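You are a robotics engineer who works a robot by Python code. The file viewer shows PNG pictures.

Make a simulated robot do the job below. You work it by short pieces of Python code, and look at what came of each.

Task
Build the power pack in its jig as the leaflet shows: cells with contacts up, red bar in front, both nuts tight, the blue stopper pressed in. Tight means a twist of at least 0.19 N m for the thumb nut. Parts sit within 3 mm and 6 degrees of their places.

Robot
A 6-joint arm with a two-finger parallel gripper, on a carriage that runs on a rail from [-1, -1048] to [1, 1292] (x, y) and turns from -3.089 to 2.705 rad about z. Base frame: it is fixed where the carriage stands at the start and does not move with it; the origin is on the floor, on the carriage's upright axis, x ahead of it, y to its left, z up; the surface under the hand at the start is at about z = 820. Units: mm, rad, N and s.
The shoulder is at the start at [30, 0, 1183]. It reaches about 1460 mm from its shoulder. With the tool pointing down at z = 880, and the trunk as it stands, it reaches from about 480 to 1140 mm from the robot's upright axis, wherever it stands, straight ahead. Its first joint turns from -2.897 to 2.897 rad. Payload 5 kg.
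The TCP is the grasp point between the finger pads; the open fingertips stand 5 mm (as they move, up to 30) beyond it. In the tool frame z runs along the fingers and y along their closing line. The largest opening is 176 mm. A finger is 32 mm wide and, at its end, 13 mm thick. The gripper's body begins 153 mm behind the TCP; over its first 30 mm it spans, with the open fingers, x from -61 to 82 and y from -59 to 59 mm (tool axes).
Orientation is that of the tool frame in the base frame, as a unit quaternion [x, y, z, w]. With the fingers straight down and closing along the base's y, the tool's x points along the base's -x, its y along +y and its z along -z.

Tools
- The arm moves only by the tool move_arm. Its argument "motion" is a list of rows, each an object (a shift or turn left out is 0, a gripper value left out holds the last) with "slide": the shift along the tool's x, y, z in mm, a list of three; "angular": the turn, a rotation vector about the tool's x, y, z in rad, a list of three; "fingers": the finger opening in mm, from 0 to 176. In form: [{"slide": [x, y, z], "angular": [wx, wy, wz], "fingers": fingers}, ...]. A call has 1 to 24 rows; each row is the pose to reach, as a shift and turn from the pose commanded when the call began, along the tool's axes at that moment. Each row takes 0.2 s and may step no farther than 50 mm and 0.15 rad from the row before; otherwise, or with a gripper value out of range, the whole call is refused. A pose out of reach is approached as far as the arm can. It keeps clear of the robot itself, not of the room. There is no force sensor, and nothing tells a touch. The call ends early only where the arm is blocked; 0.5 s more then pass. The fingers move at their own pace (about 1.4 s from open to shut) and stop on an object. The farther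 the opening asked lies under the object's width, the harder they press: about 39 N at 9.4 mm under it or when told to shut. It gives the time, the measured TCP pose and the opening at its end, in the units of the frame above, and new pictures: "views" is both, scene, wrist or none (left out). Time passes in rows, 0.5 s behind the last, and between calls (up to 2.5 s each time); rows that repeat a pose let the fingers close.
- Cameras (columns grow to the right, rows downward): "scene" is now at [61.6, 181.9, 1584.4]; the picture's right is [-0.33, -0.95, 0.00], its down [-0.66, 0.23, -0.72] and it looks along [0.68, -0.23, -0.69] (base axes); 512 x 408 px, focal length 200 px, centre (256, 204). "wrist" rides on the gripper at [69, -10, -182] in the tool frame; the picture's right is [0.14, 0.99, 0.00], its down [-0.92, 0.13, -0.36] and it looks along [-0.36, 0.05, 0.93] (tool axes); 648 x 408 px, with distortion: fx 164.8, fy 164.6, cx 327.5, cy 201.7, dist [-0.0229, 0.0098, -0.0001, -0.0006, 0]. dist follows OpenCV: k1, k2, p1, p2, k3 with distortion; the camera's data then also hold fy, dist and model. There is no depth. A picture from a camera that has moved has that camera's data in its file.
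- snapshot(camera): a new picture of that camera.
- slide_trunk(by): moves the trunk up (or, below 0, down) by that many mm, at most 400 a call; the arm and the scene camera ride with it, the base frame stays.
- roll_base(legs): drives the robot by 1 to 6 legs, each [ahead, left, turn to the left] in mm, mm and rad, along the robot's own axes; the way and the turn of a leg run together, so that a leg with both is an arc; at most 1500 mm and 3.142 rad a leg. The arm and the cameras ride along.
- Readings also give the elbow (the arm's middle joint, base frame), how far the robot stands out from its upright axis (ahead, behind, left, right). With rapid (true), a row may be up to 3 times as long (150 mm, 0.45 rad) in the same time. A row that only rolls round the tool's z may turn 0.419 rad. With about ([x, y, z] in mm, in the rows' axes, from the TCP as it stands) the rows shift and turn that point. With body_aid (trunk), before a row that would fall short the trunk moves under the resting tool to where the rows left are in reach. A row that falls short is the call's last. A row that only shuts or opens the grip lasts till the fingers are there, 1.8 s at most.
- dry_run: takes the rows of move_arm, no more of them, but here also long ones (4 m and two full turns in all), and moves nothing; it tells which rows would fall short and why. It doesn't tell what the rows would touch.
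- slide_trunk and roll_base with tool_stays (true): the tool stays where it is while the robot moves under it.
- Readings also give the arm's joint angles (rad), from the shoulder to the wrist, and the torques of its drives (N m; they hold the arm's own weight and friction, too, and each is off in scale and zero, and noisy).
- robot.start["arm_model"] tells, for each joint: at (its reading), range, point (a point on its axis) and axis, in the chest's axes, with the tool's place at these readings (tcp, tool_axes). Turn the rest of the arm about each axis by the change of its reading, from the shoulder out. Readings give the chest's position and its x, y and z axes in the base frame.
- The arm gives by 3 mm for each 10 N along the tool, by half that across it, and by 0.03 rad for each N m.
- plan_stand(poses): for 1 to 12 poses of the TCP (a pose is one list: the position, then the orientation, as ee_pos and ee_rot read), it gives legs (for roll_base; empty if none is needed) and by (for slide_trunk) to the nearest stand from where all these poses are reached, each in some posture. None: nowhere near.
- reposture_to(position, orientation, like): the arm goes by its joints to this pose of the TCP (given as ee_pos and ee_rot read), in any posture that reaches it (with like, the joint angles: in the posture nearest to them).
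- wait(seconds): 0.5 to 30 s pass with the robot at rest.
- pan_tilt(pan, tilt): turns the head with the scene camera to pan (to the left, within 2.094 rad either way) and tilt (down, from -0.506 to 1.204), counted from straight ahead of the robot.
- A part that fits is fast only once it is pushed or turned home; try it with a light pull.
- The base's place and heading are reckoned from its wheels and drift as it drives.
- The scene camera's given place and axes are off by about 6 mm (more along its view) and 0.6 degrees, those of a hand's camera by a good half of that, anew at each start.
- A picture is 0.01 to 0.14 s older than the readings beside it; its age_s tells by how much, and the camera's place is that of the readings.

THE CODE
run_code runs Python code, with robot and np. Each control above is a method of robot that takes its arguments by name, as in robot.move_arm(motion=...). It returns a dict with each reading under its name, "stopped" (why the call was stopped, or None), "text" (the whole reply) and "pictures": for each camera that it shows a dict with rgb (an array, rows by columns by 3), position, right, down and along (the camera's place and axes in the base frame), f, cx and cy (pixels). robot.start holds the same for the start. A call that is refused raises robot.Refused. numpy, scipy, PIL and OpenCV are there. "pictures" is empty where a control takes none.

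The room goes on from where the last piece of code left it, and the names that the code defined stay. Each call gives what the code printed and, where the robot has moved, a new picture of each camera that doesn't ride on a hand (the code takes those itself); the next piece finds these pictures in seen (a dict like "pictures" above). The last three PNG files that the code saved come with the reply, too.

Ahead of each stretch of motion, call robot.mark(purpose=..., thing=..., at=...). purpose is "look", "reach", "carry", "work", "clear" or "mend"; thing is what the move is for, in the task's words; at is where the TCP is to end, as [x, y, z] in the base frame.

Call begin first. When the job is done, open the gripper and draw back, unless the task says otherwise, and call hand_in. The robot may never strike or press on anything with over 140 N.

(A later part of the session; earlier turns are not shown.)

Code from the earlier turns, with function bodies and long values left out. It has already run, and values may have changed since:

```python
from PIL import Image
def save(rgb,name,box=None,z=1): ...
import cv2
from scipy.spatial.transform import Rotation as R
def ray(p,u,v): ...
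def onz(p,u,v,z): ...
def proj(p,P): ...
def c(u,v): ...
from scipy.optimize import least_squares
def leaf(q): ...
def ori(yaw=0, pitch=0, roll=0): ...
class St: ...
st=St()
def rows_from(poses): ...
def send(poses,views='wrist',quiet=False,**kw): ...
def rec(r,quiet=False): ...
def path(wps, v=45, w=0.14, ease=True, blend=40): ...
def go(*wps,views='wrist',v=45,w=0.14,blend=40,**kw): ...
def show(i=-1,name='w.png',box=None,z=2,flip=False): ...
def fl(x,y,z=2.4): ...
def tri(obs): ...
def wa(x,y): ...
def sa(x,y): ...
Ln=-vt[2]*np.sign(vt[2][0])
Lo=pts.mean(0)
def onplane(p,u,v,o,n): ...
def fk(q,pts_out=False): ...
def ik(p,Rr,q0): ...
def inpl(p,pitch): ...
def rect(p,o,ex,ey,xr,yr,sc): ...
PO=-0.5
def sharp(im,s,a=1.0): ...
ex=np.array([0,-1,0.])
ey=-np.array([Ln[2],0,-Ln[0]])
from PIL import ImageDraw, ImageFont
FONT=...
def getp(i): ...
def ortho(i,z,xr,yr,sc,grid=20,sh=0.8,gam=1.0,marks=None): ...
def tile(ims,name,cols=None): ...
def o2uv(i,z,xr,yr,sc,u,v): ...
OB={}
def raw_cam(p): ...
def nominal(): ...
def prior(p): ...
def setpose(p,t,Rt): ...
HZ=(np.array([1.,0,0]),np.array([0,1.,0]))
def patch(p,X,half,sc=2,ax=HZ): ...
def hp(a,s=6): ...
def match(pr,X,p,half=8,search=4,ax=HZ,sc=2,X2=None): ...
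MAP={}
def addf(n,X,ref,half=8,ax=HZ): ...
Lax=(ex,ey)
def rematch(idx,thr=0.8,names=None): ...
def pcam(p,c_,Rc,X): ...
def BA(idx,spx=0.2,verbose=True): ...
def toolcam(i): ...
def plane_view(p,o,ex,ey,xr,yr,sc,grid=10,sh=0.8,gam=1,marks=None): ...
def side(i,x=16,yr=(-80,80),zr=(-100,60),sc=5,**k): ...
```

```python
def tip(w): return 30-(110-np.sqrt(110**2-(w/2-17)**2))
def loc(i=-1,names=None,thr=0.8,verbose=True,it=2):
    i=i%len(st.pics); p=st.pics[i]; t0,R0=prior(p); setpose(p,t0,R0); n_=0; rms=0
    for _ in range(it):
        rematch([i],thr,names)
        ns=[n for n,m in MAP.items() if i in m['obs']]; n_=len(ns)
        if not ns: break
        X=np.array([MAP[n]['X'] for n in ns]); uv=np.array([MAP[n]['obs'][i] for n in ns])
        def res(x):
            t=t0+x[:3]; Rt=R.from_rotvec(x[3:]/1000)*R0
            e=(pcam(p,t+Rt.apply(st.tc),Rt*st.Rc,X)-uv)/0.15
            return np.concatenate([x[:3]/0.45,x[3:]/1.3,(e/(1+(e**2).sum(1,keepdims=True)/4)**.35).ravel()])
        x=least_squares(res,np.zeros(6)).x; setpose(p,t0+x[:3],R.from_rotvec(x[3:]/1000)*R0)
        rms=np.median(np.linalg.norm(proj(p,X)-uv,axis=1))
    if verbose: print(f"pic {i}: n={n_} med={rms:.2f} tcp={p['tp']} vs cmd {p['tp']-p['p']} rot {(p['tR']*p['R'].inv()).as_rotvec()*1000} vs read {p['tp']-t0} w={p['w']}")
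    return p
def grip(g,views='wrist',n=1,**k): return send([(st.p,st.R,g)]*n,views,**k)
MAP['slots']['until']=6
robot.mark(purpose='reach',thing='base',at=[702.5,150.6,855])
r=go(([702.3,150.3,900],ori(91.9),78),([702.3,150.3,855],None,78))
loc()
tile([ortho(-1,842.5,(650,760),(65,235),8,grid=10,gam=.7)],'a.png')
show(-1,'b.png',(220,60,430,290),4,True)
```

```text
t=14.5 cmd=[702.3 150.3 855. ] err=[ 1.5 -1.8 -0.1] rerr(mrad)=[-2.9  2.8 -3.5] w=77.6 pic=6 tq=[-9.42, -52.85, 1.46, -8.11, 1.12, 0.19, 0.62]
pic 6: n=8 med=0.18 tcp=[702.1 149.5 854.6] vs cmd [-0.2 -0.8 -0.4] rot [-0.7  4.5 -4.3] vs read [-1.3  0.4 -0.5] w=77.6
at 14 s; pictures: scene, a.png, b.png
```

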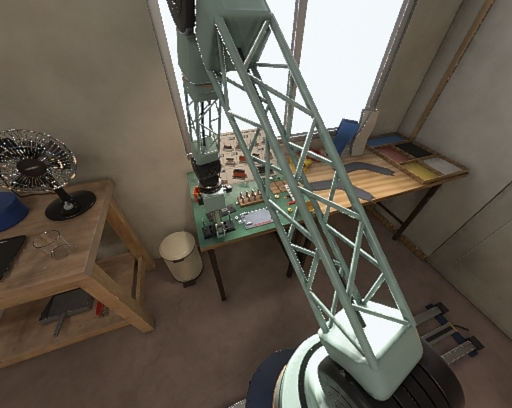

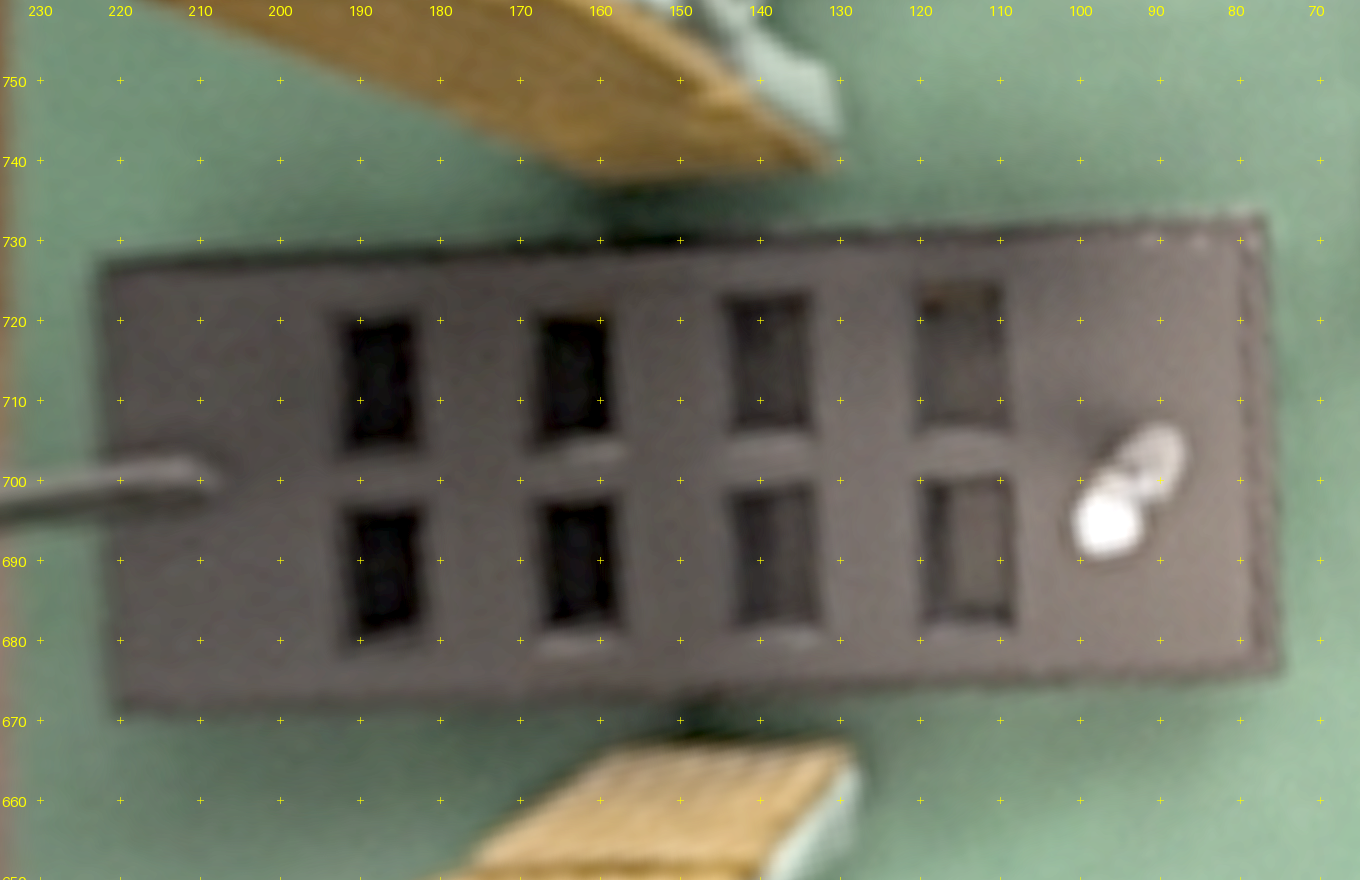

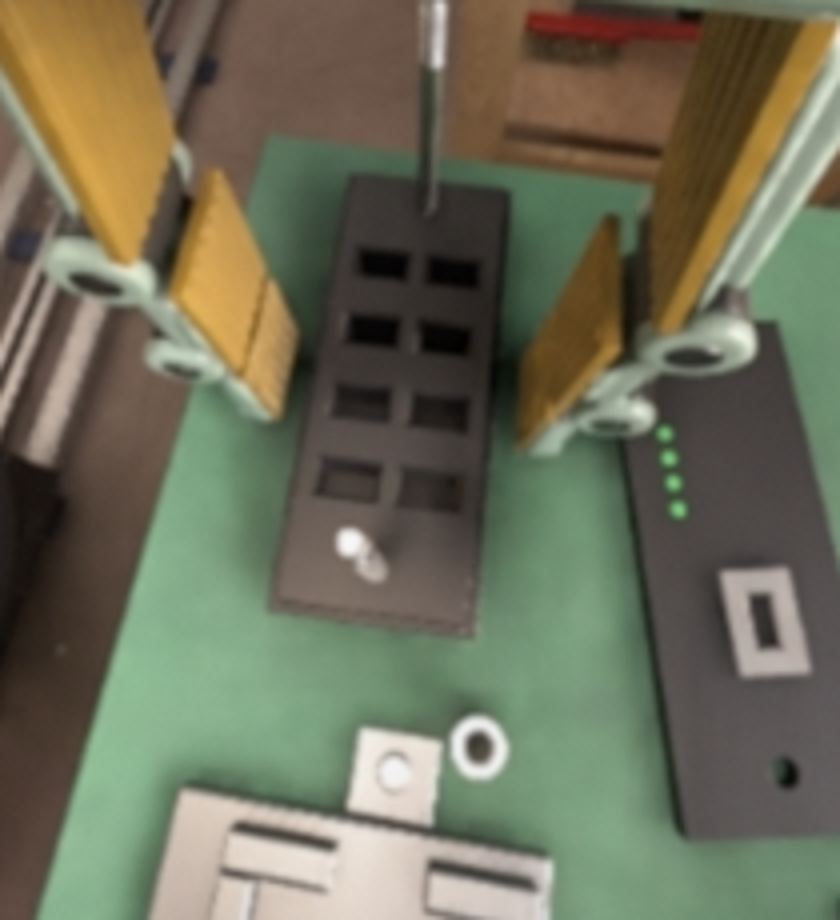

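```python
r=grip(50,views='none')
print(r['width'])
robot.mark(purpose='carry',thing='base',at=[717.3,-63.5,862.5])
r=go(([702.3,150.3,895],None,None),([717.3,-64,895],ori(90),None),([717.3,-64,878],None,None),blend=20)
for n in ['sp1']: pass
loc()
show(-1,'b.png',(160,0,490,290),4,True)
```

```text
t=15.2 cmd=[702.3 150.3 855. ] err=[ 0.7 -1.2 -0.5] rerr(mrad)=[-2.9  2.8 -3.5] w=60.0 pic=None tq=[-9.51, -53.96, 1.16, -7.99, 0.98, 0.13, 0.59]
60.0
t=17.3 cmd=[717.3 -64.  878. ] err=[-0.4  1.6 -0.4] rerr(mrad)=[0.  2.8 2.8] w=60.0 pic=7 tq=[-8.64, -53.08, 1.99, -9.24, 1.09, 0.2, 0.49]
pic 7: n=11 med=0.34 tcp=[717.  -62.5 877.3] vs cmd [-0.3  1.5 -0.7] rot [2.2 3.3 1.9] vs read [-0.6  0.7 -0.1] w=60.0
at 17 s; pictures: scene, b.png
```

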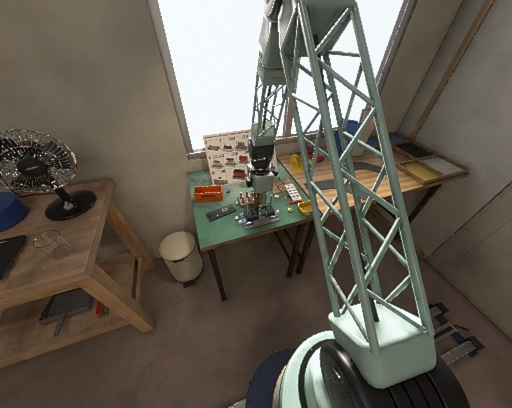

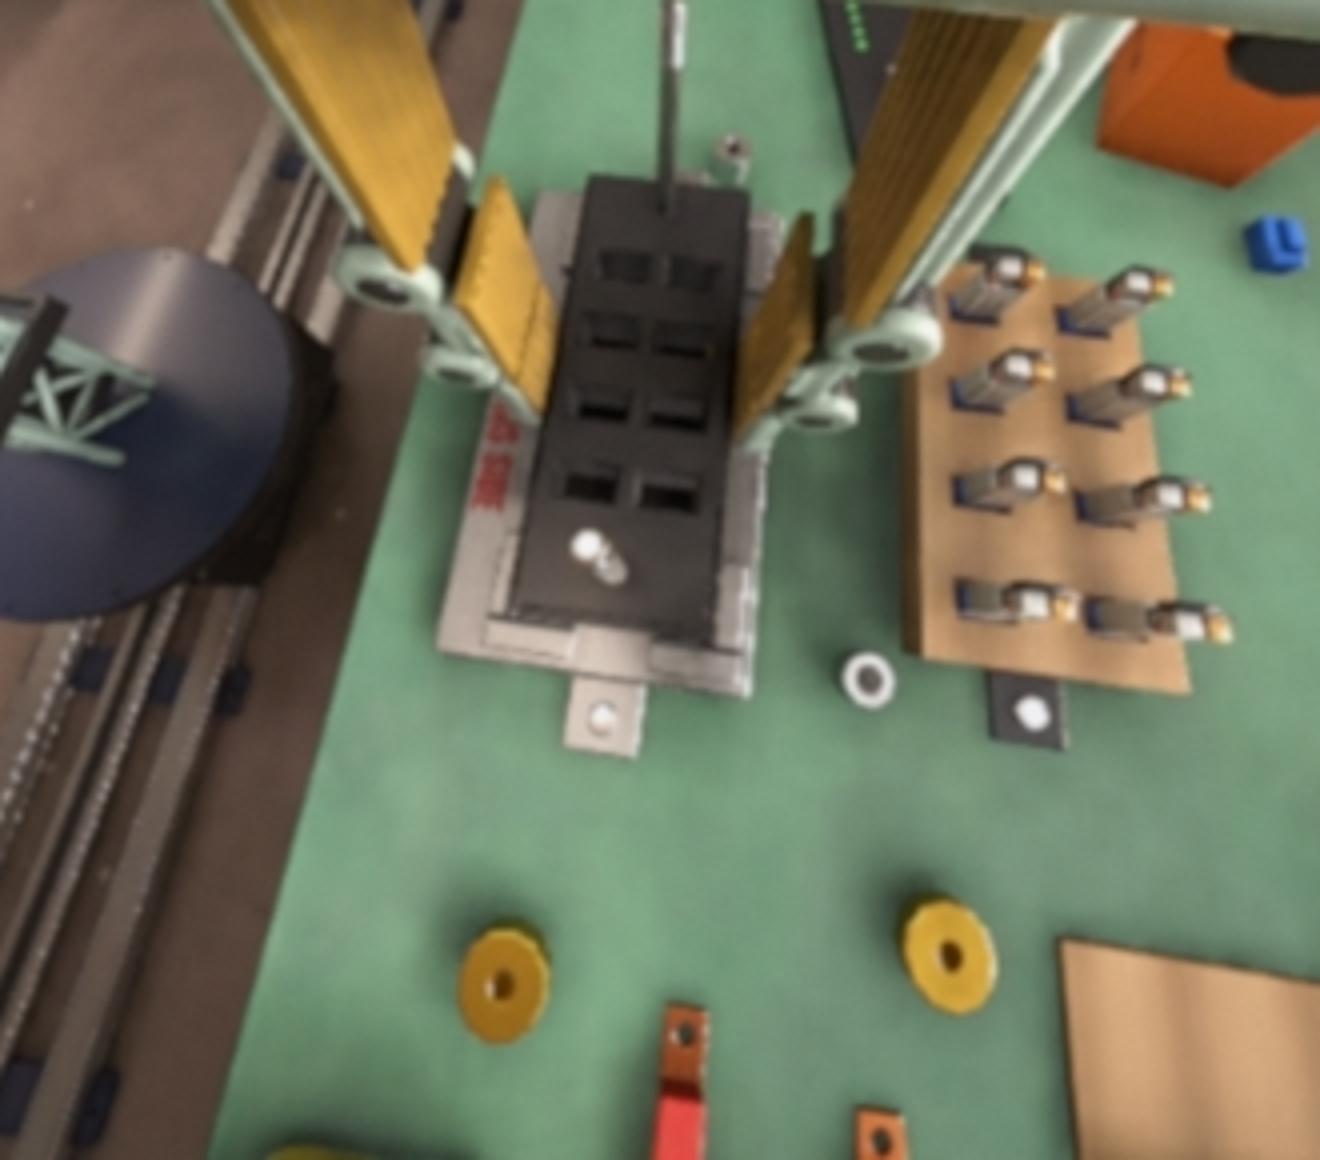

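```python
import time
def BA(idx,spx=0.15,verbose=True):
    names=[n for n,m in MAP.items() if len([i for i in m['obs'] if i in idx])>=2]
    pri=[prior(st.pics[i]) for i in idx]; N=len(idx)
    ob=[([k for k,n in enumerate(names) if i in MAP[n]['obs']],np.array([MAP[n]['obs'][i] for n in names if i in MAP[n]['obs']])) for i in idx]
    X0=np.array([MAP[n]['X'] for n in names]); nx=6+6*N+3*len(names)
    def un(x): return st.tn+x[:3],R.from_rotvec(x[3:6]/1000)*st.Rn,x[6:6+6*N].reshape(N,6),X0+x[6+6*N:].reshape(-1,3)
    def pj(j,e6,d6,X):
        t=pri[j][0]+d6[:3]; Rt=R.from_rotvec(d6[3:]/1000)*pri[j][1]
        return pcam(st.pics[idx[j]],t+Rt.apply(st.tn+e6[:3]),Rt*R.from_rotvec(e6[3:]/1000)*st.Rn,X)
    x=np.zeros(nx); x[:3]=st.tc-st.tn; x[3:6]=(st.Rc*st.Rn.inv()).as_rotvec()*1000
    for j,i in enumerate(idx):
        p=st.pics[i]
        if 'tp' in p: x[6+6*j:9+6*j]=p['tp']-pri[j][0]; x[9+6*j:12+6*j]=(p['tR']*pri[j][1].inv()).as_rotvec()*1000
    wp=np.concatenate([[1/2.5]*3,[1/5]*3,([1/.5]*3+[1/1.4]*3)*N,[1/20]*(3*len(names))])**2
    for it in range(10):
        H=np.diag(wp); g=wp*x
        for j in range(N):
            k=np.array(ob[j][0]);
            if not len(k): continue
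            e6=x[:6]; d6=x[6+6*j:12+6*j]; X=X0[k]+x[6+6*N:].reshape(-1,3)[k]; u0=pj(j,e6,d6,X); e=(u0-ob[j][1])/spx
            J=np.zeros((len(k),2,15)); I=np.eye(6)*.01
            for a in range(6): J[:,:,a]=(pj(j,e6+I[a],d6,X)-u0)/.01; J[:,:,6+a]=(pj(j,e6,d6+I[a],X)-u0)/.01
            for a in range(3): J[:,:,12+a]=(pj(j,e6,d6,X+I[a,:3])-u0)/.01
            J/=spx; w=1/(1+(e**2).sum(1)/4)**(.5 if it<4 else .9)
            for m,kk in enumerate(k):
                ii=np.r_[0:6,6+6*j:12+6*j,6+6*N+3*kk:9+6*N+3*kk]; H[np.ix_(ii,ii)]+=w[m]*J[m].T@J[m]; g[ii]+=w[m]*J[m].T@e[m]
        x=x-np.linalg.solve(H,g)
    tc,Rc,D,X=un(x); st.tc,st.Rc=tc,Rc
    for j,i in enumerate(idx): setpose(st.pics[i],pri[j][0]+D[j,:3],R.from_rotvec(D[j,3:]/1000)*pri[j][1])
    for n,xx in zip(names,X): MAP[n]['X']=xx
    if verbose:
        C=np.linalg.inv(H); print('ext',x[:6],'+-',np.sqrt(np.diag(C))[:6],'tc',tc)
        for j,i in enumerate(idx):
            if verbose is not True and j<N-verbose: continue
            p=st.pics[i]; e=[proj(p,MAP[n]['X'])[0]-MAP[n]['obs'][i] for n in names if i in MAP[n]['obs']]
            print(i,len(e),'med %.2f'%np.median(np.linalg.norm(e,axis=1)) if e else '','D',D[j],'vs cmd',p['tp']-p['p'],(p['tR']*p['R'].inv()).as_rotvec()*1000)
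addf('nut2',[700,-229,833],7,7); addf('redL',[753,-240,822],7,6); addf('txt5',[667,-98,828.5],7,8); addf('boltR',[717.5,-166,825],7,5); addf('jigFR',[660.5,-153.6,828.5],7,5); addf('rackBR',[890,-134,840.5],7,5); addf('bolt2',[854,-146,825],7,13)
al=list(range(len(st.pics)))
for it in range(3):
    rematch(al); BA(al,verbose=it==2)
for n,m in MAP.items():
    if not n.startswith('leaf'): print(n,m['X'],{i:np.round(proj(st.pics[i],m['X'])[0]-uv,1).tolist() for i,uv in m['obs'].items()})
p=st.pics[7]; zb=842.3+p['tp'][2]-st.pics[6]['tp'][2]
tile([ortho(7,zb,(675,760),(-160,20),8,grid=10,gam=.6),ortho(7,835,(675,760),(-160,20),8,grid=10,gam=1)],'a.png',1)
```

```text
ext [-0.1 -1.1 -0.6  4.  -1.4  7.2] +- [0.4 0.4 0.6 1.  1.2 1.2] tc [  67.7  -10.1 -183.2]
0 35 med 0.06 D [-0.2 -0.2 -0.9 -0.2  0.7 -0.4] vs cmd [-0.3 -1.3  0.1] [-3.3  3.3 -2.6]
1 15 med 0.07 D [-0.7  0.5  0.3  0.3  0.6  0.9] vs cmd [ 0.6  0.2 -0.2] [-0.4 11.2 -1.6]
2 8 med 0.04 D [ 0.3  0.1  0.2  0.4 -0.3 -0.1] vs cmd [-1.4 -0.6  1.4] [ 0.3  2.  -0.3]
3 34 med 0.06 D [ 0.3 -0.3  0.  -0.9 -0.3  0.7] vs cmd [-1.  -0.2  1.6] [-3.8 -2.6  0.8]
4 35 med 0.09 D [ 0.2  0.2  0.4 -0.5 -1.8 -0. ] vs cmd [-0.4 -0.7  0.1] [-2.2 -3.2  1.3]
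5 15 med 0.07 D [ 0.7 -0.6  0.4 -1.3  0.3 -0.4] vs cmd [-0.3  1.1 -0.8] [-2.3 -0.3 -1. ]
6 8 med 0.06 D [-0.6  0.2 -0.4  0.2  1.  -0.9] vs cmd [ 0.5 -1.  -0.2] [-1.2  4.  -4.1]
7 15 med 0.11 D [-0.   0.1 -0.1  1.   0.2  0.2] vs cmd [ 0.3  0.9 -0.6] [1.2 3.  2.7]
lidL [802.1 175.4 828.6] {0: [-0.0, -0.0], 3: [-0.1, -0.1], 4: [-0.0, 0.3]}
lidR [823.9  55.9 827.9] {4: [0.2, -0.7], 5: [-0.1, 0.1]}
port [817.3  95.5 835.3] {0: [0.0, 0.2], 3: [-0.0, 0.0], 4: [0.1, 0.0], 5: [0.0, -0.0], 6: [0.1, -0.1]}
led [791.9 136.7 829.2] {0: [-0.0, 0.0], 3: [0.1, -0.0], 4: [-0.0, -0.0], 5: [0.0, -0.0]}
sp1 [740.1  51.4 836.6] {0: [0.1, -0.4], 3: [0.1, 0.1], 4: [-0.1, -0.0], 5: [-0.0, -0.1], 6: [-0.1, 0.0], 7: [0.2, -0.0]}
sp2 [ 797.2 -142.5  837.6] {0: [0.1, -0.1], 3: [0.0, 0.1], 4: [-0.1, -0.1], 7: [0.0, 0.0]}
nut1 [ 822.1 -208.8  833. ] {0: [-0.0, -0.0], 3: [-0.1, 0.1], 4: [-0.0, 0.0], 7: [0.1, 0.1]}
pcbL [ 982.4 -196.5  838. ] {0: [0.0, 0.1], 3: [-0.1, 0.1], 4: [-0.3, 0.1], 7: [0.1, 0.0]}
pcbR [ 970.  -316.1  838. ] {0: [-0.0, -0.1], 3: [-0.1, 0.0], 4: [-0.0, 0.1]}
sock [ 977.8 -235.3  848.4] {0: [0.0, -0.0], 3: [0.2, -0.1], 4: [-0.1, -0.0]}
whF [ 882.  -311.6  840.7] {0: [-0.0, 0.1], 3: [0.0, -0.0]}
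bkL [ 806.8 -251.8  821.9] {0: [1.3, 0.4]}
wood [ 857.2 -203.2  823.6] {0: [-0.1, -0.1], 3: [-0.0, -0.0], 4: [0.1, -0.0], 7: [-0.1, 0.1]}
rackFL [811.4   6.9 840.1] {0: [-0.1, -0.0], 3: [0.0, -0.4], 4: [0.1, 0.1], 5: [-0.2, -0.0]}
rackFR [ 811.3 -134.   839.5] {0: [0.0, 0.0], 3: [-0.0, 0.1], 4: [0.1, -0.1]}
bolt [ 854.9 -146.2  824.9] {0: [0.1, -0.0], 3: [0.1, -0.0], 4: [0.1, -0.0], 7: [-0.1, -0.1]}
jigBL [763.5  26.8 828.1] {3: [0.0, 0.0], 4: [-0.1, -0.1], 5: [0.1, 0.1], 6: [-0.1, -0.0]}
jigBR [ 763.  -153.3  827.5] {0: [0.1, 0.3], 3: [-0.1, 0.0], 4: [0.3, 0.0], 7: [0.1, -0.1]}
jigFL [661.   26.7 827.6] {4: [-0.1, -0.0], 5: [-0.1, 0.0], 6: [0.1, 0.0]}
txt [668.1 -27.6 828.5] {4: [-0.1, 0.1], 5: [-0.0, -0.0], 6: [0.1, 0.0]}
txt2 [667.9 -46.5 830. ] {4: [-0.1, 0.1], 5: [0.1, 0.0]}
txt3 [667.3 -72.7 827.4] {4: [-0.1, 0.1], 5: [0.1, 0.0]}
txt4 [667.5 -95.5 830. ] {4: [0.2, -0.2], 7: [-0.2, -0.0]}
boltL [855.1  19.5 825.3] {3: [0.0, 0.1], 4: [-0.0, -0.1], 5: [-0.1, -0.1], 6: [0.0, 0.0], 7: [1.4, 0.9]}
earL [718.7  39.6 823.6] {4: [-0.0, -0.0], 5: [-0.0, 0.0], 6: [-0.0, -0.0]}
earR [ 716.3 -164.3  822.5] {0: [-0.0, 0.0], 7: [0.0, 0.0]}
rackBL [890.8   6.4 842. ] {3: [-0.1, -0.1], 4: [0.0, 0.2], 5: [-0.0, 0.0]}
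pcbchip [ 978.8 -258.2  838.8] {3: [0.3, -0.1], 4: [-0.1, -0.1]}
pcbdots [ 982.2 -216.1  838.6] {3: [-0.1, 0.0], 4: [0.0, 0.1]}
wh1 [ 855.1 -310.9  840.6] {0: [0.0, -0.0], 3: [-0.0, 0.0]}
wh2 [ 831.5 -308.9  840.1] {0: [0.0, -0.0], 3: [-0.0, 0.0]}
wh3 [ 807.8 -306.9  839.3] {0: [0.0, -0.0], 3: [-0.0, 0.0]}
slots [704.3 150.7 841.1] {4: [0.0, -0.0], 5: [-0.0, 0.0], 6: [-0.0, -0.0]}
nut2 [ 700.5 -229.2  832.5] {0: [-0.0, 0.2], 7: [0.2, 0.0]}
redL [ 753. -240.  822.] {7: [0.7, 0.0]}
txt5 [667.  -98.  828.5] {7: [0.5, 0.2]}
boltR [ 718.2 -166.6  821.2] {0: [0.0, -0.1], 7: [-0.1, -0.0]}
jigFR [ 660.5 -153.6  828.5] {7: [0.6, 0.2]}
rackBR [ 890.3 -134.1  841.2] {0: [-0.1, -0.2], 3: [0.2, -0.2], 7: [-0.1, -0.0]}
bolt2 [ 855.2 -146.1  824. ] {0: [-0.0, -0.0], 7: [-0.0, 0.0]}
at 17 s; pictures: a.png
```

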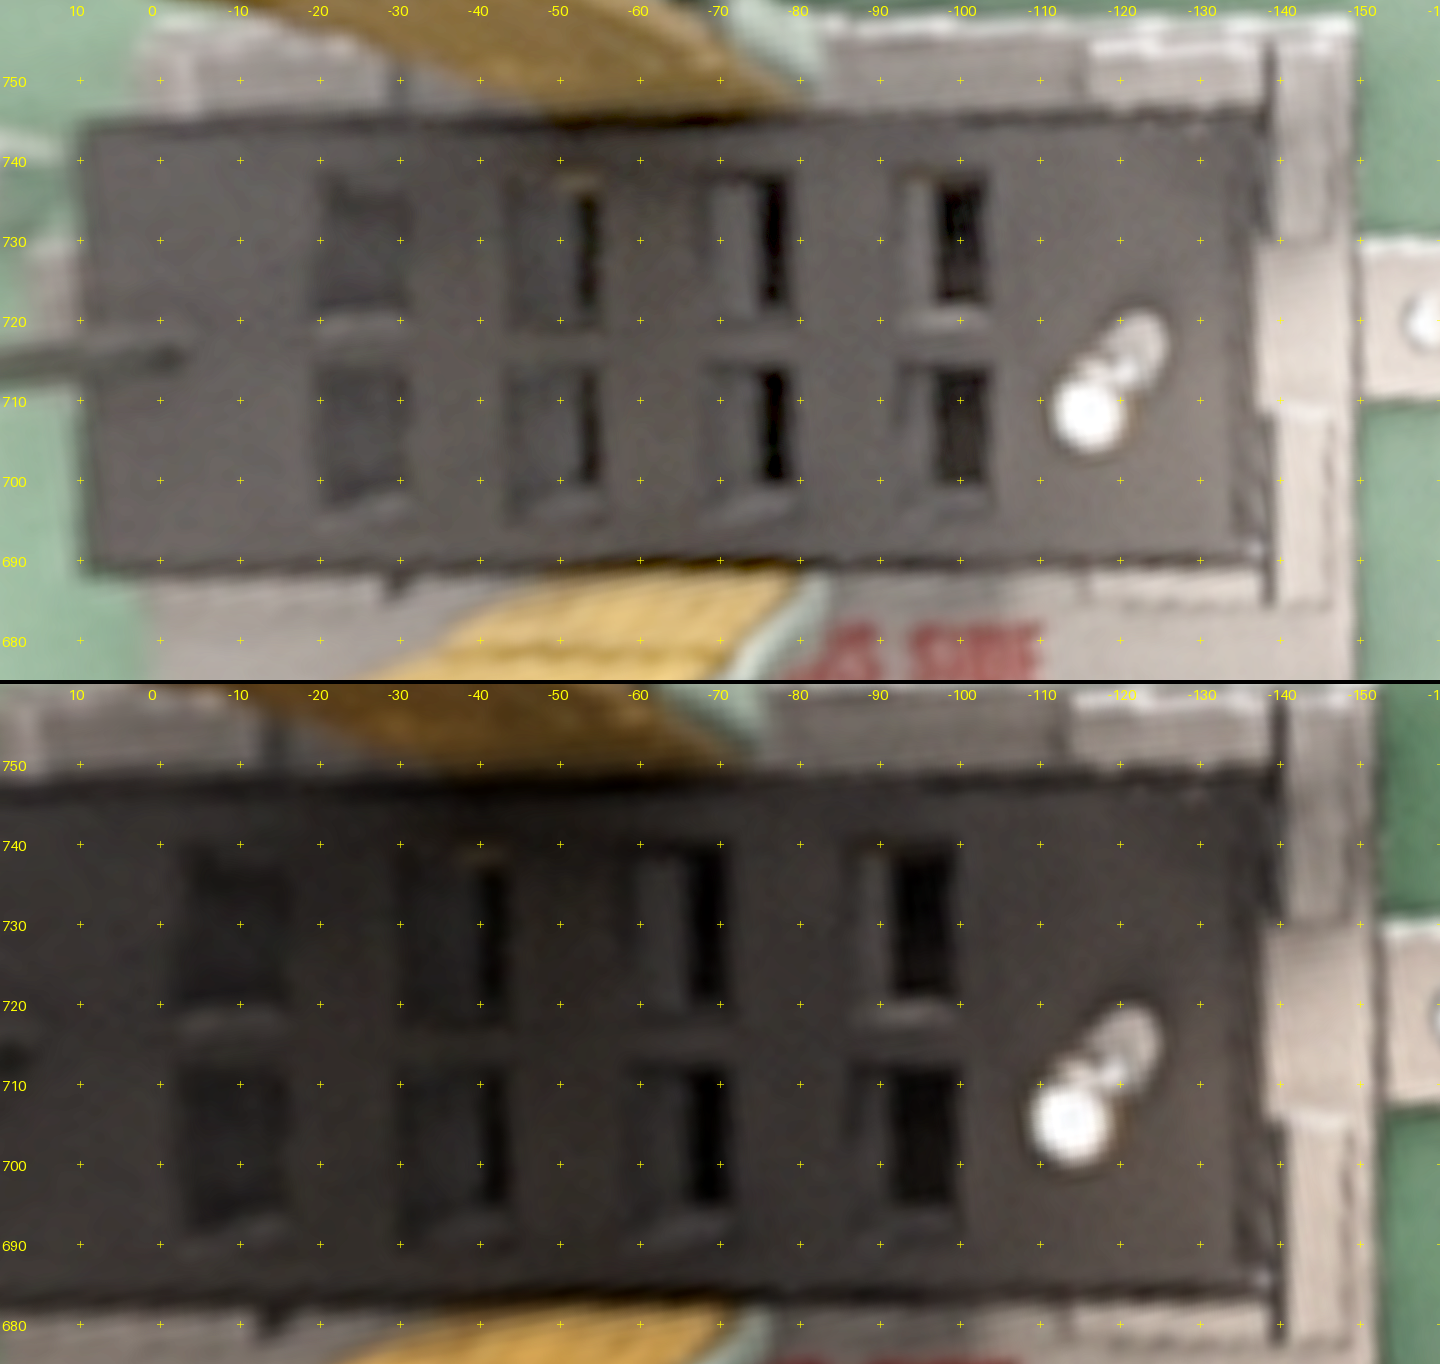

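```python
r=go(([718.1,-65.6,871],ori(89.7),None),([718.1,-65.6,862],None,None),v=8)
p=loc(); zb=841.7+p['tp'][2]-st.pics[6]['tp'][2]
tile([ortho(-1,zb,(675,760),(-160,20),8,grid=10,gam=.6)],'a.png',1)
```

```text
t=18.4 cmd=[718.1 -65.6 862. ] err=[-0.8  0.7 -0.4] rerr(mrad)=[ 0.   2.8 -3.3] w=60.0 pic=8 tq=[-6.01, -55.27, 2.2, -9.29, 1.36, 0.25, 0.07]
pic 8: n=17 med=0.22 tcp=[718.7 -64.7 862. ] vs cmd [0.6 0.9 0. ] rot [ 0.4  2.2 -1.4] vs read [ 0.3 -0.4  0.7] w=60.0
at 18 s; pictures: scene, a.png
```

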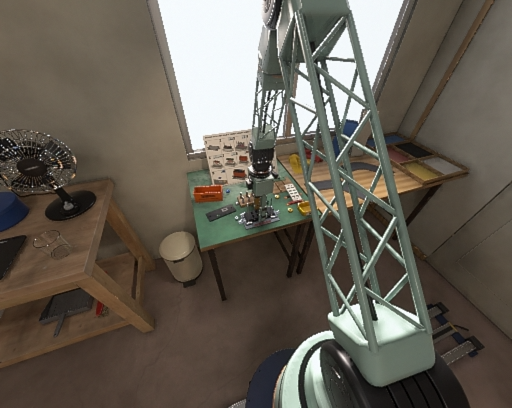

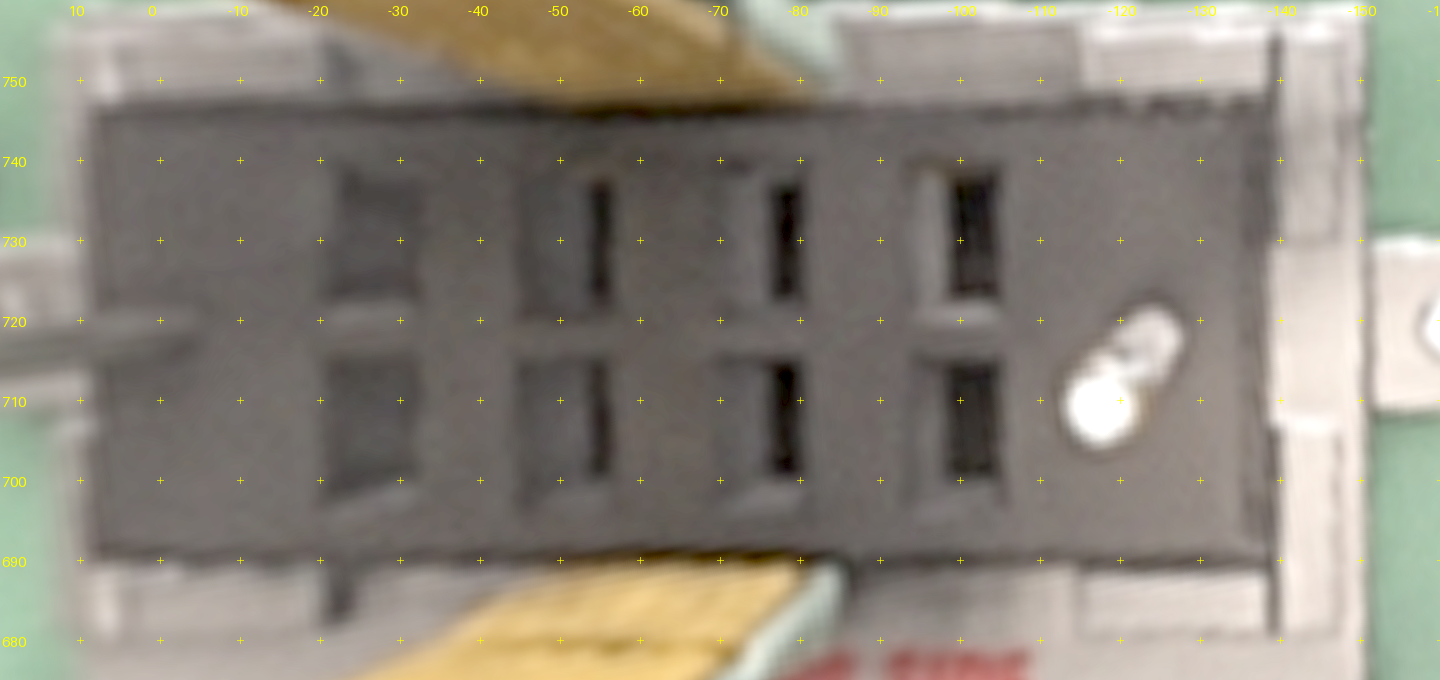

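```python
tile([ortho(i,874,(800,900),(-140,10),5,grid=10) for i in (0,3,5,8)],'a.png',2)
tile([ortho(i,840,(800,900),(-140,10),5,grid=10) for i in (0,3,5,8)],'b.png',2)
tile([plane_view(st.pics[0],[0,-16,0],[1,0,0],[0,0,-1],(810,890),(-890,-825),9),plane_view(st.pics[8],[0,-16,0],[1,0,0],[0,0,-1],(810,890),(-890,-825),9),plane_view(st.pics[8],[821,0,0],[0,-1,0],[0,0,-1],(0,80),(-890,-825),9),plane_view(st.pics[4],[0,-110,0],[1,0,0],[0,0,-1],(810,890),(-890,-825),9)],'c.png',2)
```

```text
at 18 s; pictures: a.png, b.png, c.png
```

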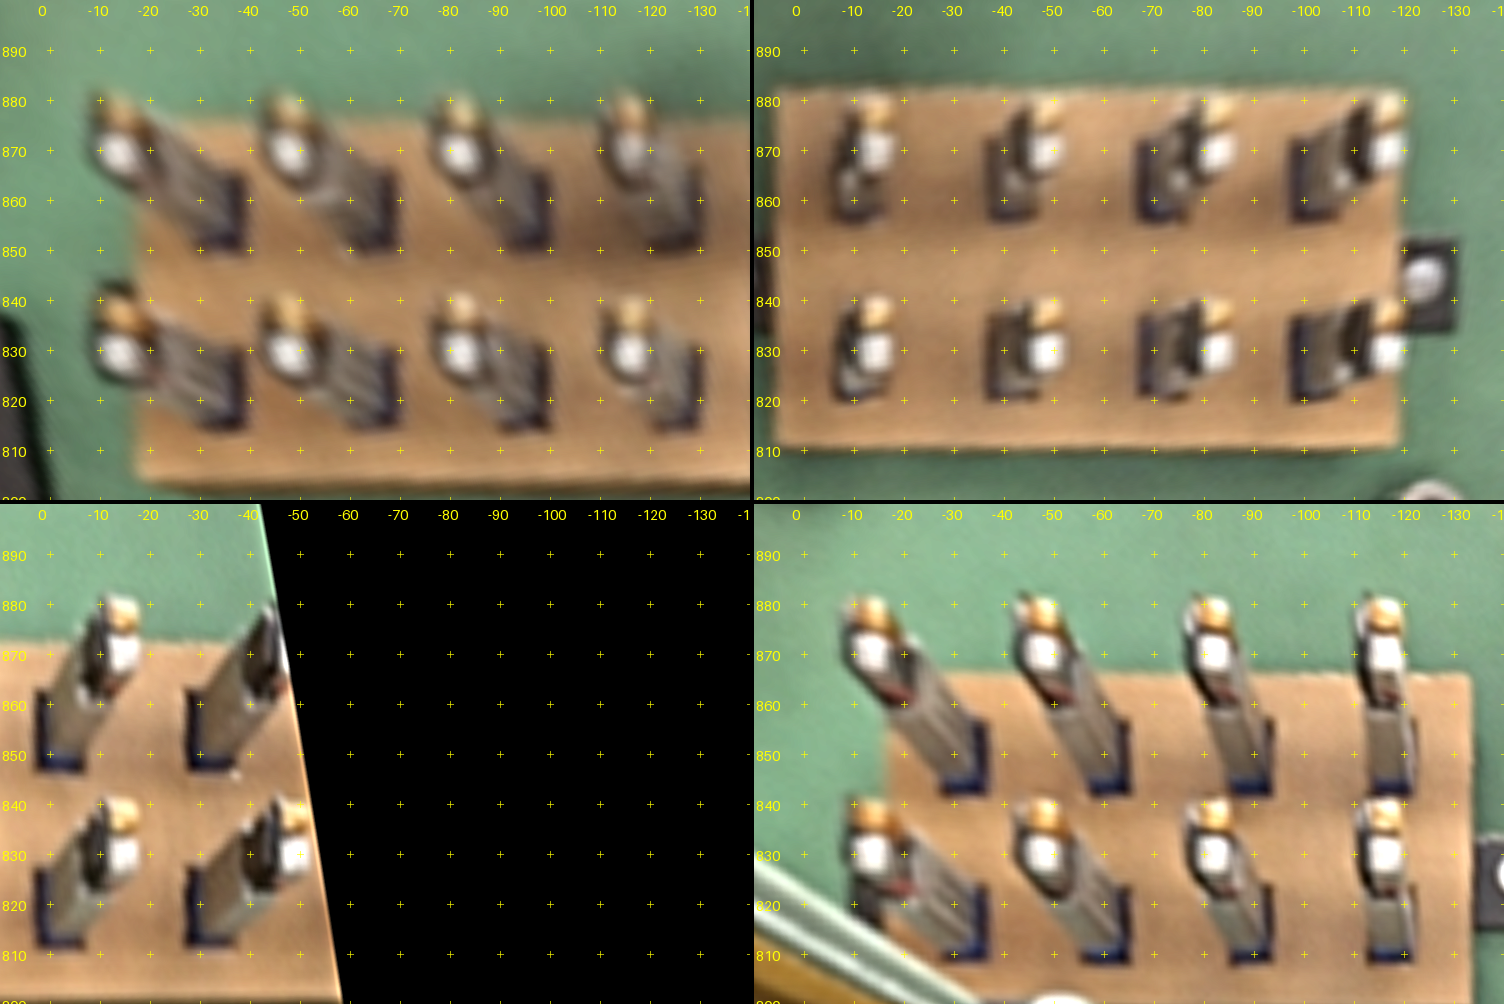

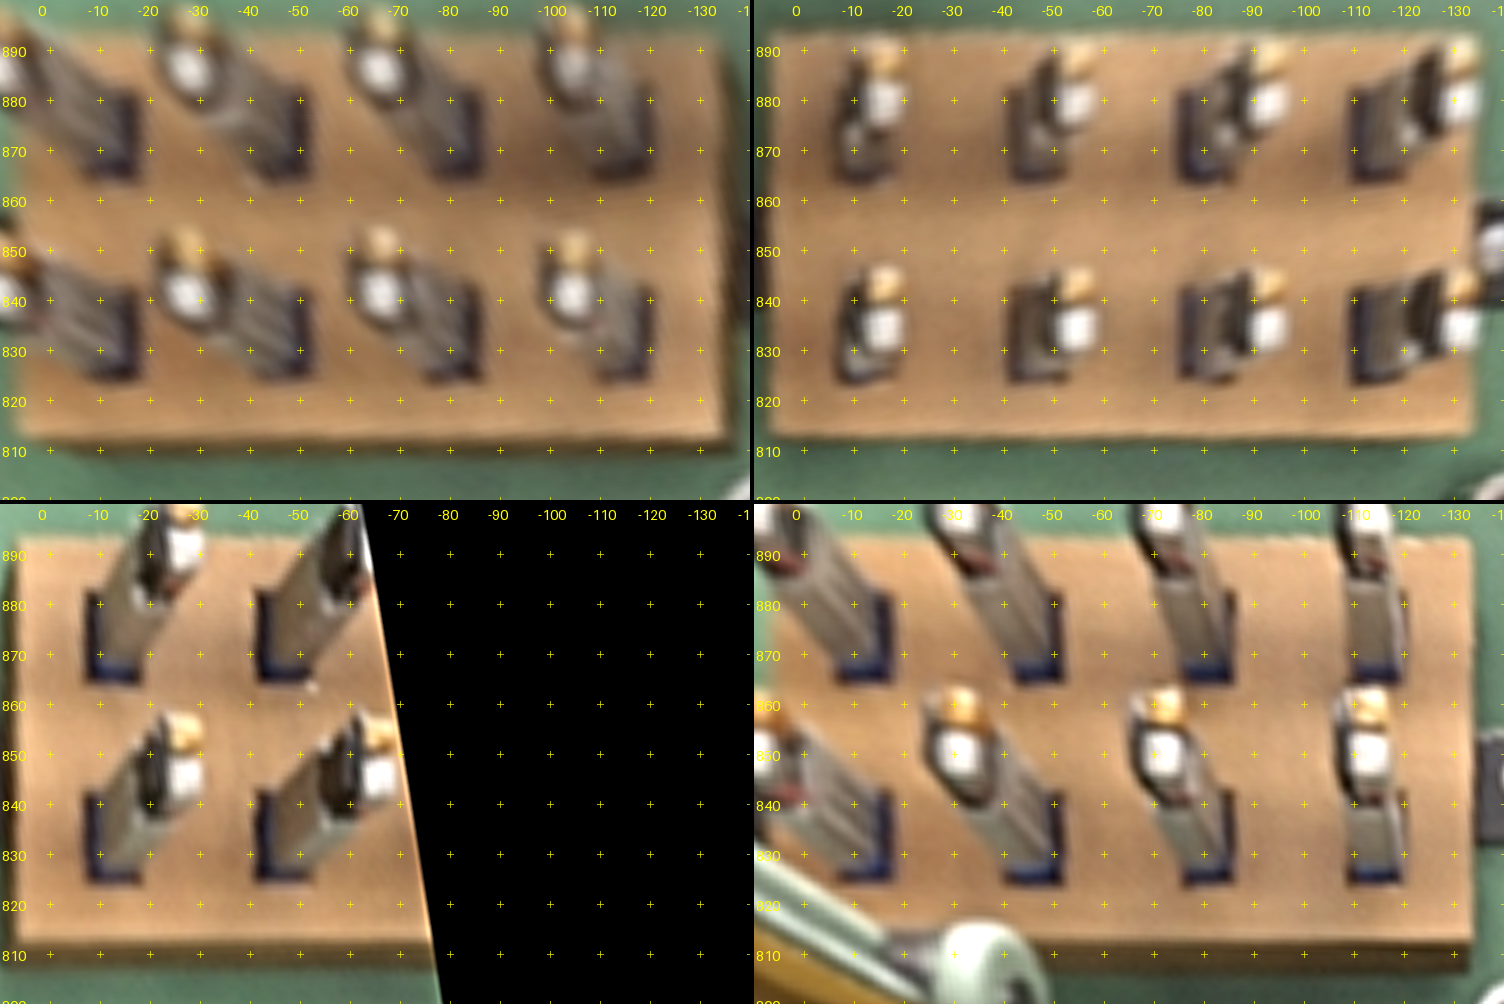

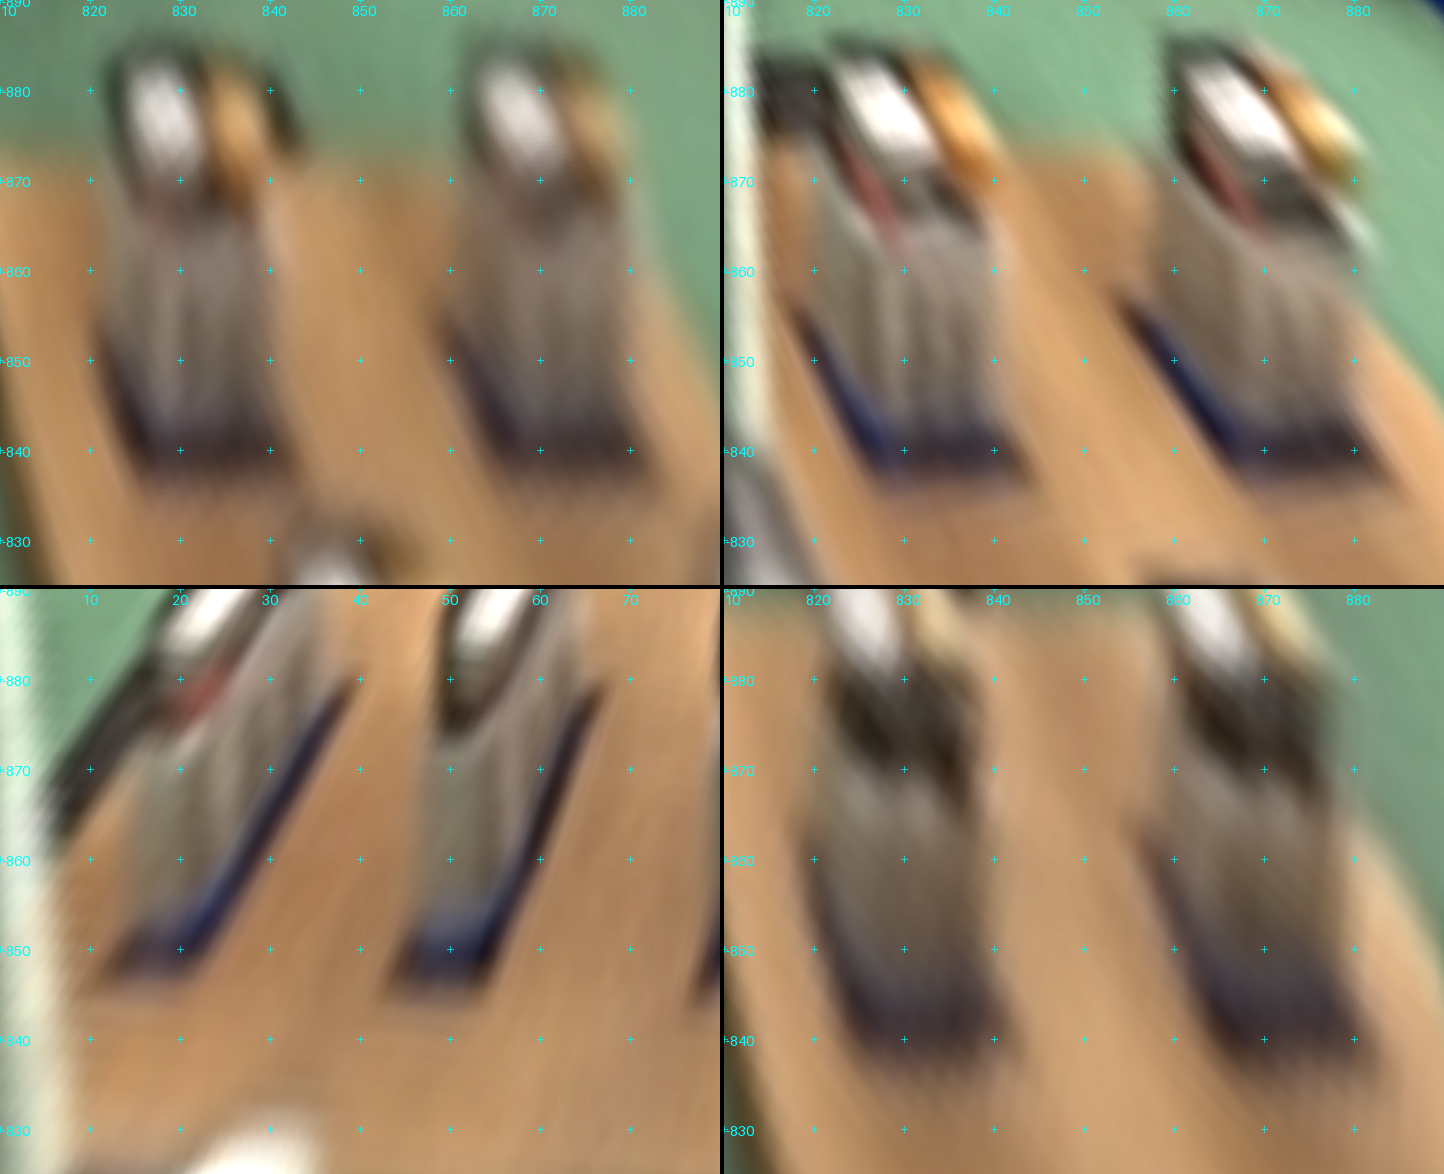

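```python
robot.mark(purpose='clear',thing='base',at=[718,-65,900])
r=grip(74,views='none',quiet=True)
robot.mark(purpose='reach',thing='cell',at=[833.6,-13.3,889])
pp=path([([718.1,-65.6,900],ori(90),None),([745,-62,925],None,None),([833.2,-12.4,925],None,27)],blend=25)
r=send(pp)
p=loc()
tile([ortho(-1,849.6,(675,760),(-160,20),8,grid=10,gam=.6),ortho(-1,874,(805,890),(-140,40),8,grid=10)],'a.png',1)
```

```text
t=20.8 cmd=[833.2 -12.4 925. ] err=[-0.7  2.2 -1.2] rerr(mrad)=[-1.4 12.7  2.8] w=26.5 pic=9 tq=[-7.94, -59.54, 1.46, -13.35, 1.23, 0.37, 0.57]
pic 9: n=19 med=0.14 tcp=[832.4 -10.6 923.3] vs cmd [-0.8  1.8 -1.7] rot [-1.7 11.   3.6] vs read [-0.   0.3 -0.2] w=26.5
at 21 s; pictures: scene, a.png
```

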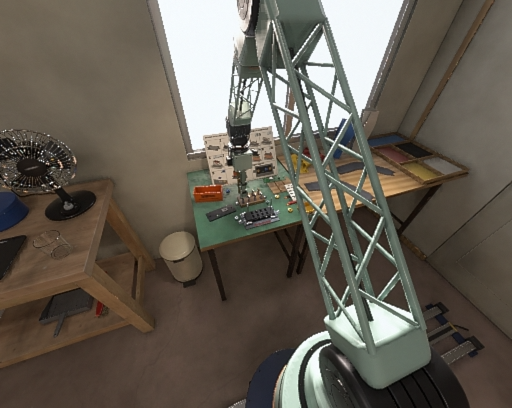

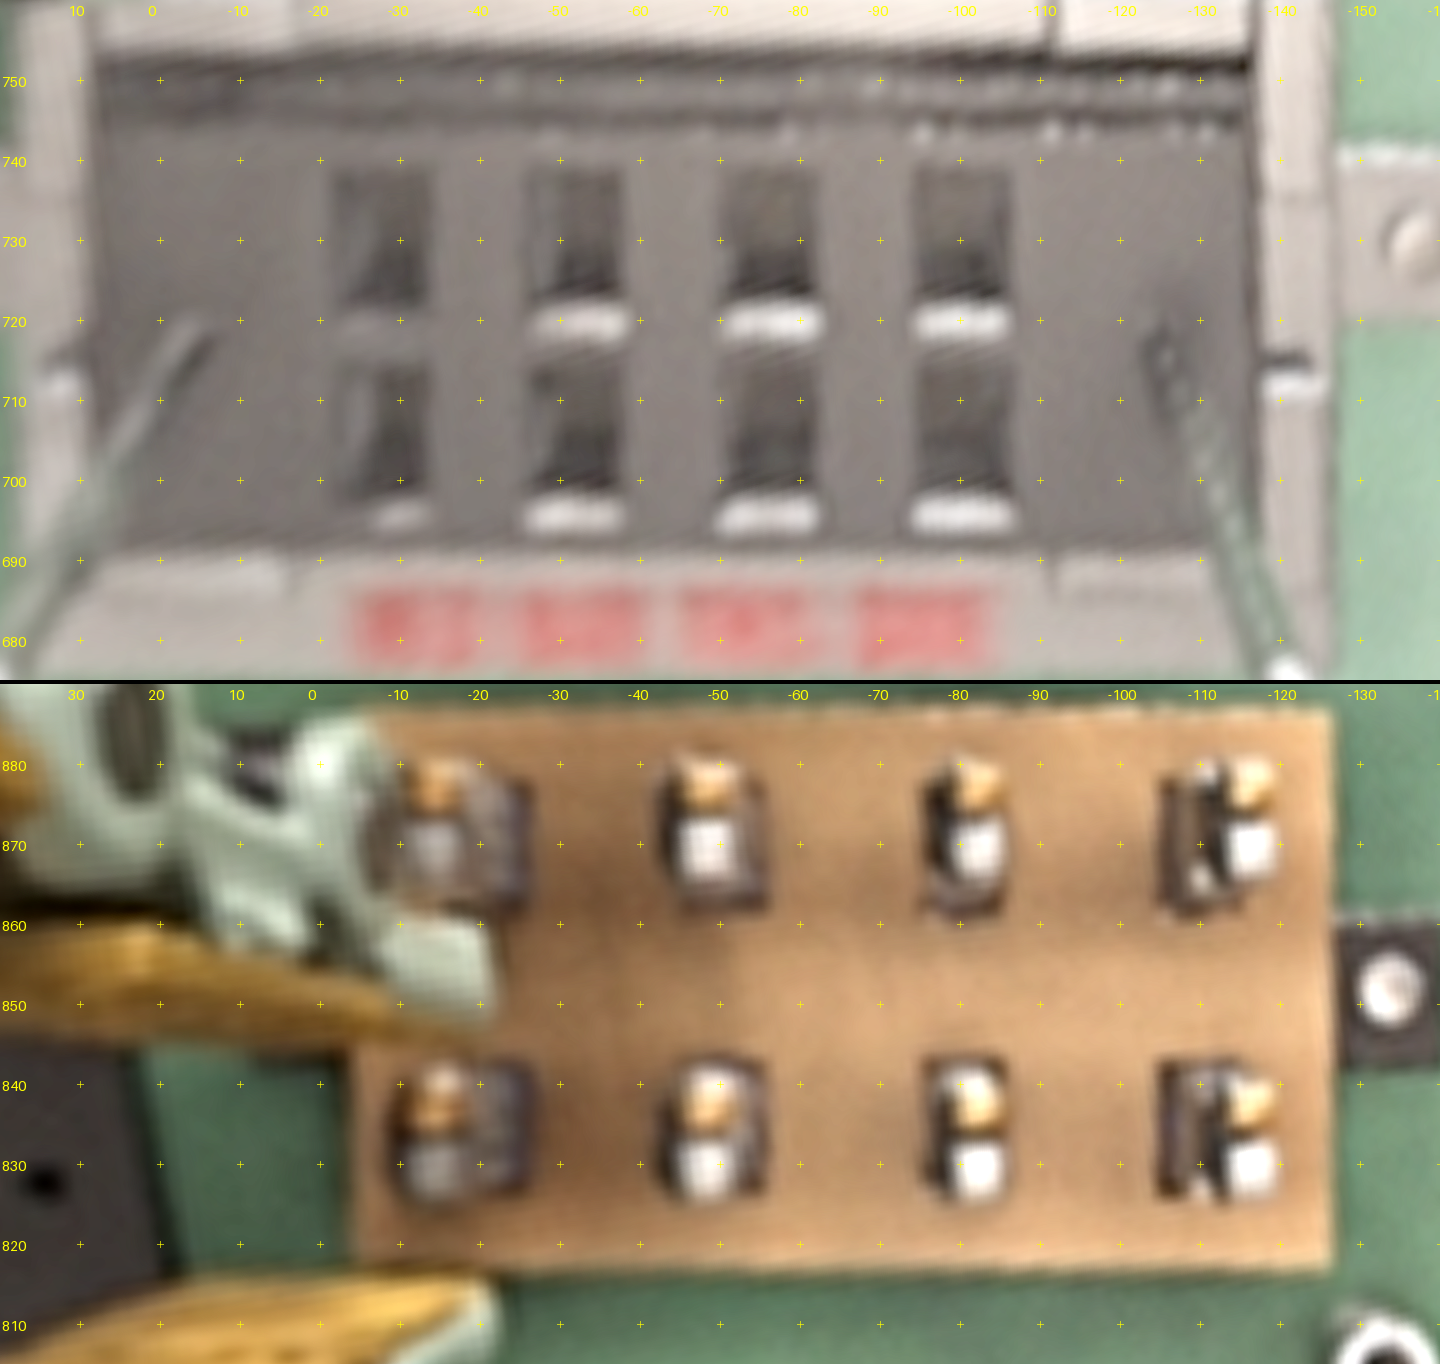

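```python
r=go(([833.8,-14.6,889],None,None),v=18)
p=loc()
r=grip(11,n=1)
p=loc()
tile([ortho(-2,874,(805,865),(-60,30),10,grid=10),ortho(-1,874,(805,865),(-60,30),10,grid=10)],'a.png',1)
```

```text
t=21.9 cmd=[833.8 -14.6 889. ] err=[0.4 0.6 1.7] rerr(mrad)=[-0. -0.  0.] w=25.8 pic=10 tq=[-8.93, -54.61, 1.45, -11.08, 1.12, -0.12, 0.56]
pic 10: n=15 med=0.21 tcp=[834.3 -13.5 891.1] vs cmd [0.5 1.1 2.1] rot [ 0.7 -0.3  2.6] vs read [ 0.1 -0.  -0.1] w=25.8
t=22.7 cmd=[833.8 -14.6 889. ] err=[0.2 0.9 0.1] rerr(mrad)=[ 1.4 -1.4  0. ] w=16.2 pic=11 tq=[-8.99, -57.83, 1.98, -11.89, 1.17, -0.04, 0.48]
pic 11: n=16 med=0.27 tcp=[834.3 -13.6 888.8] vs cmd [ 0.5  1.  -0.2] rot [ 1.2 -2.6  2.7] vs read [ 0.3 -0.3 -0.1] w=16.2
at 23 s; pictures: scene, a.png
```

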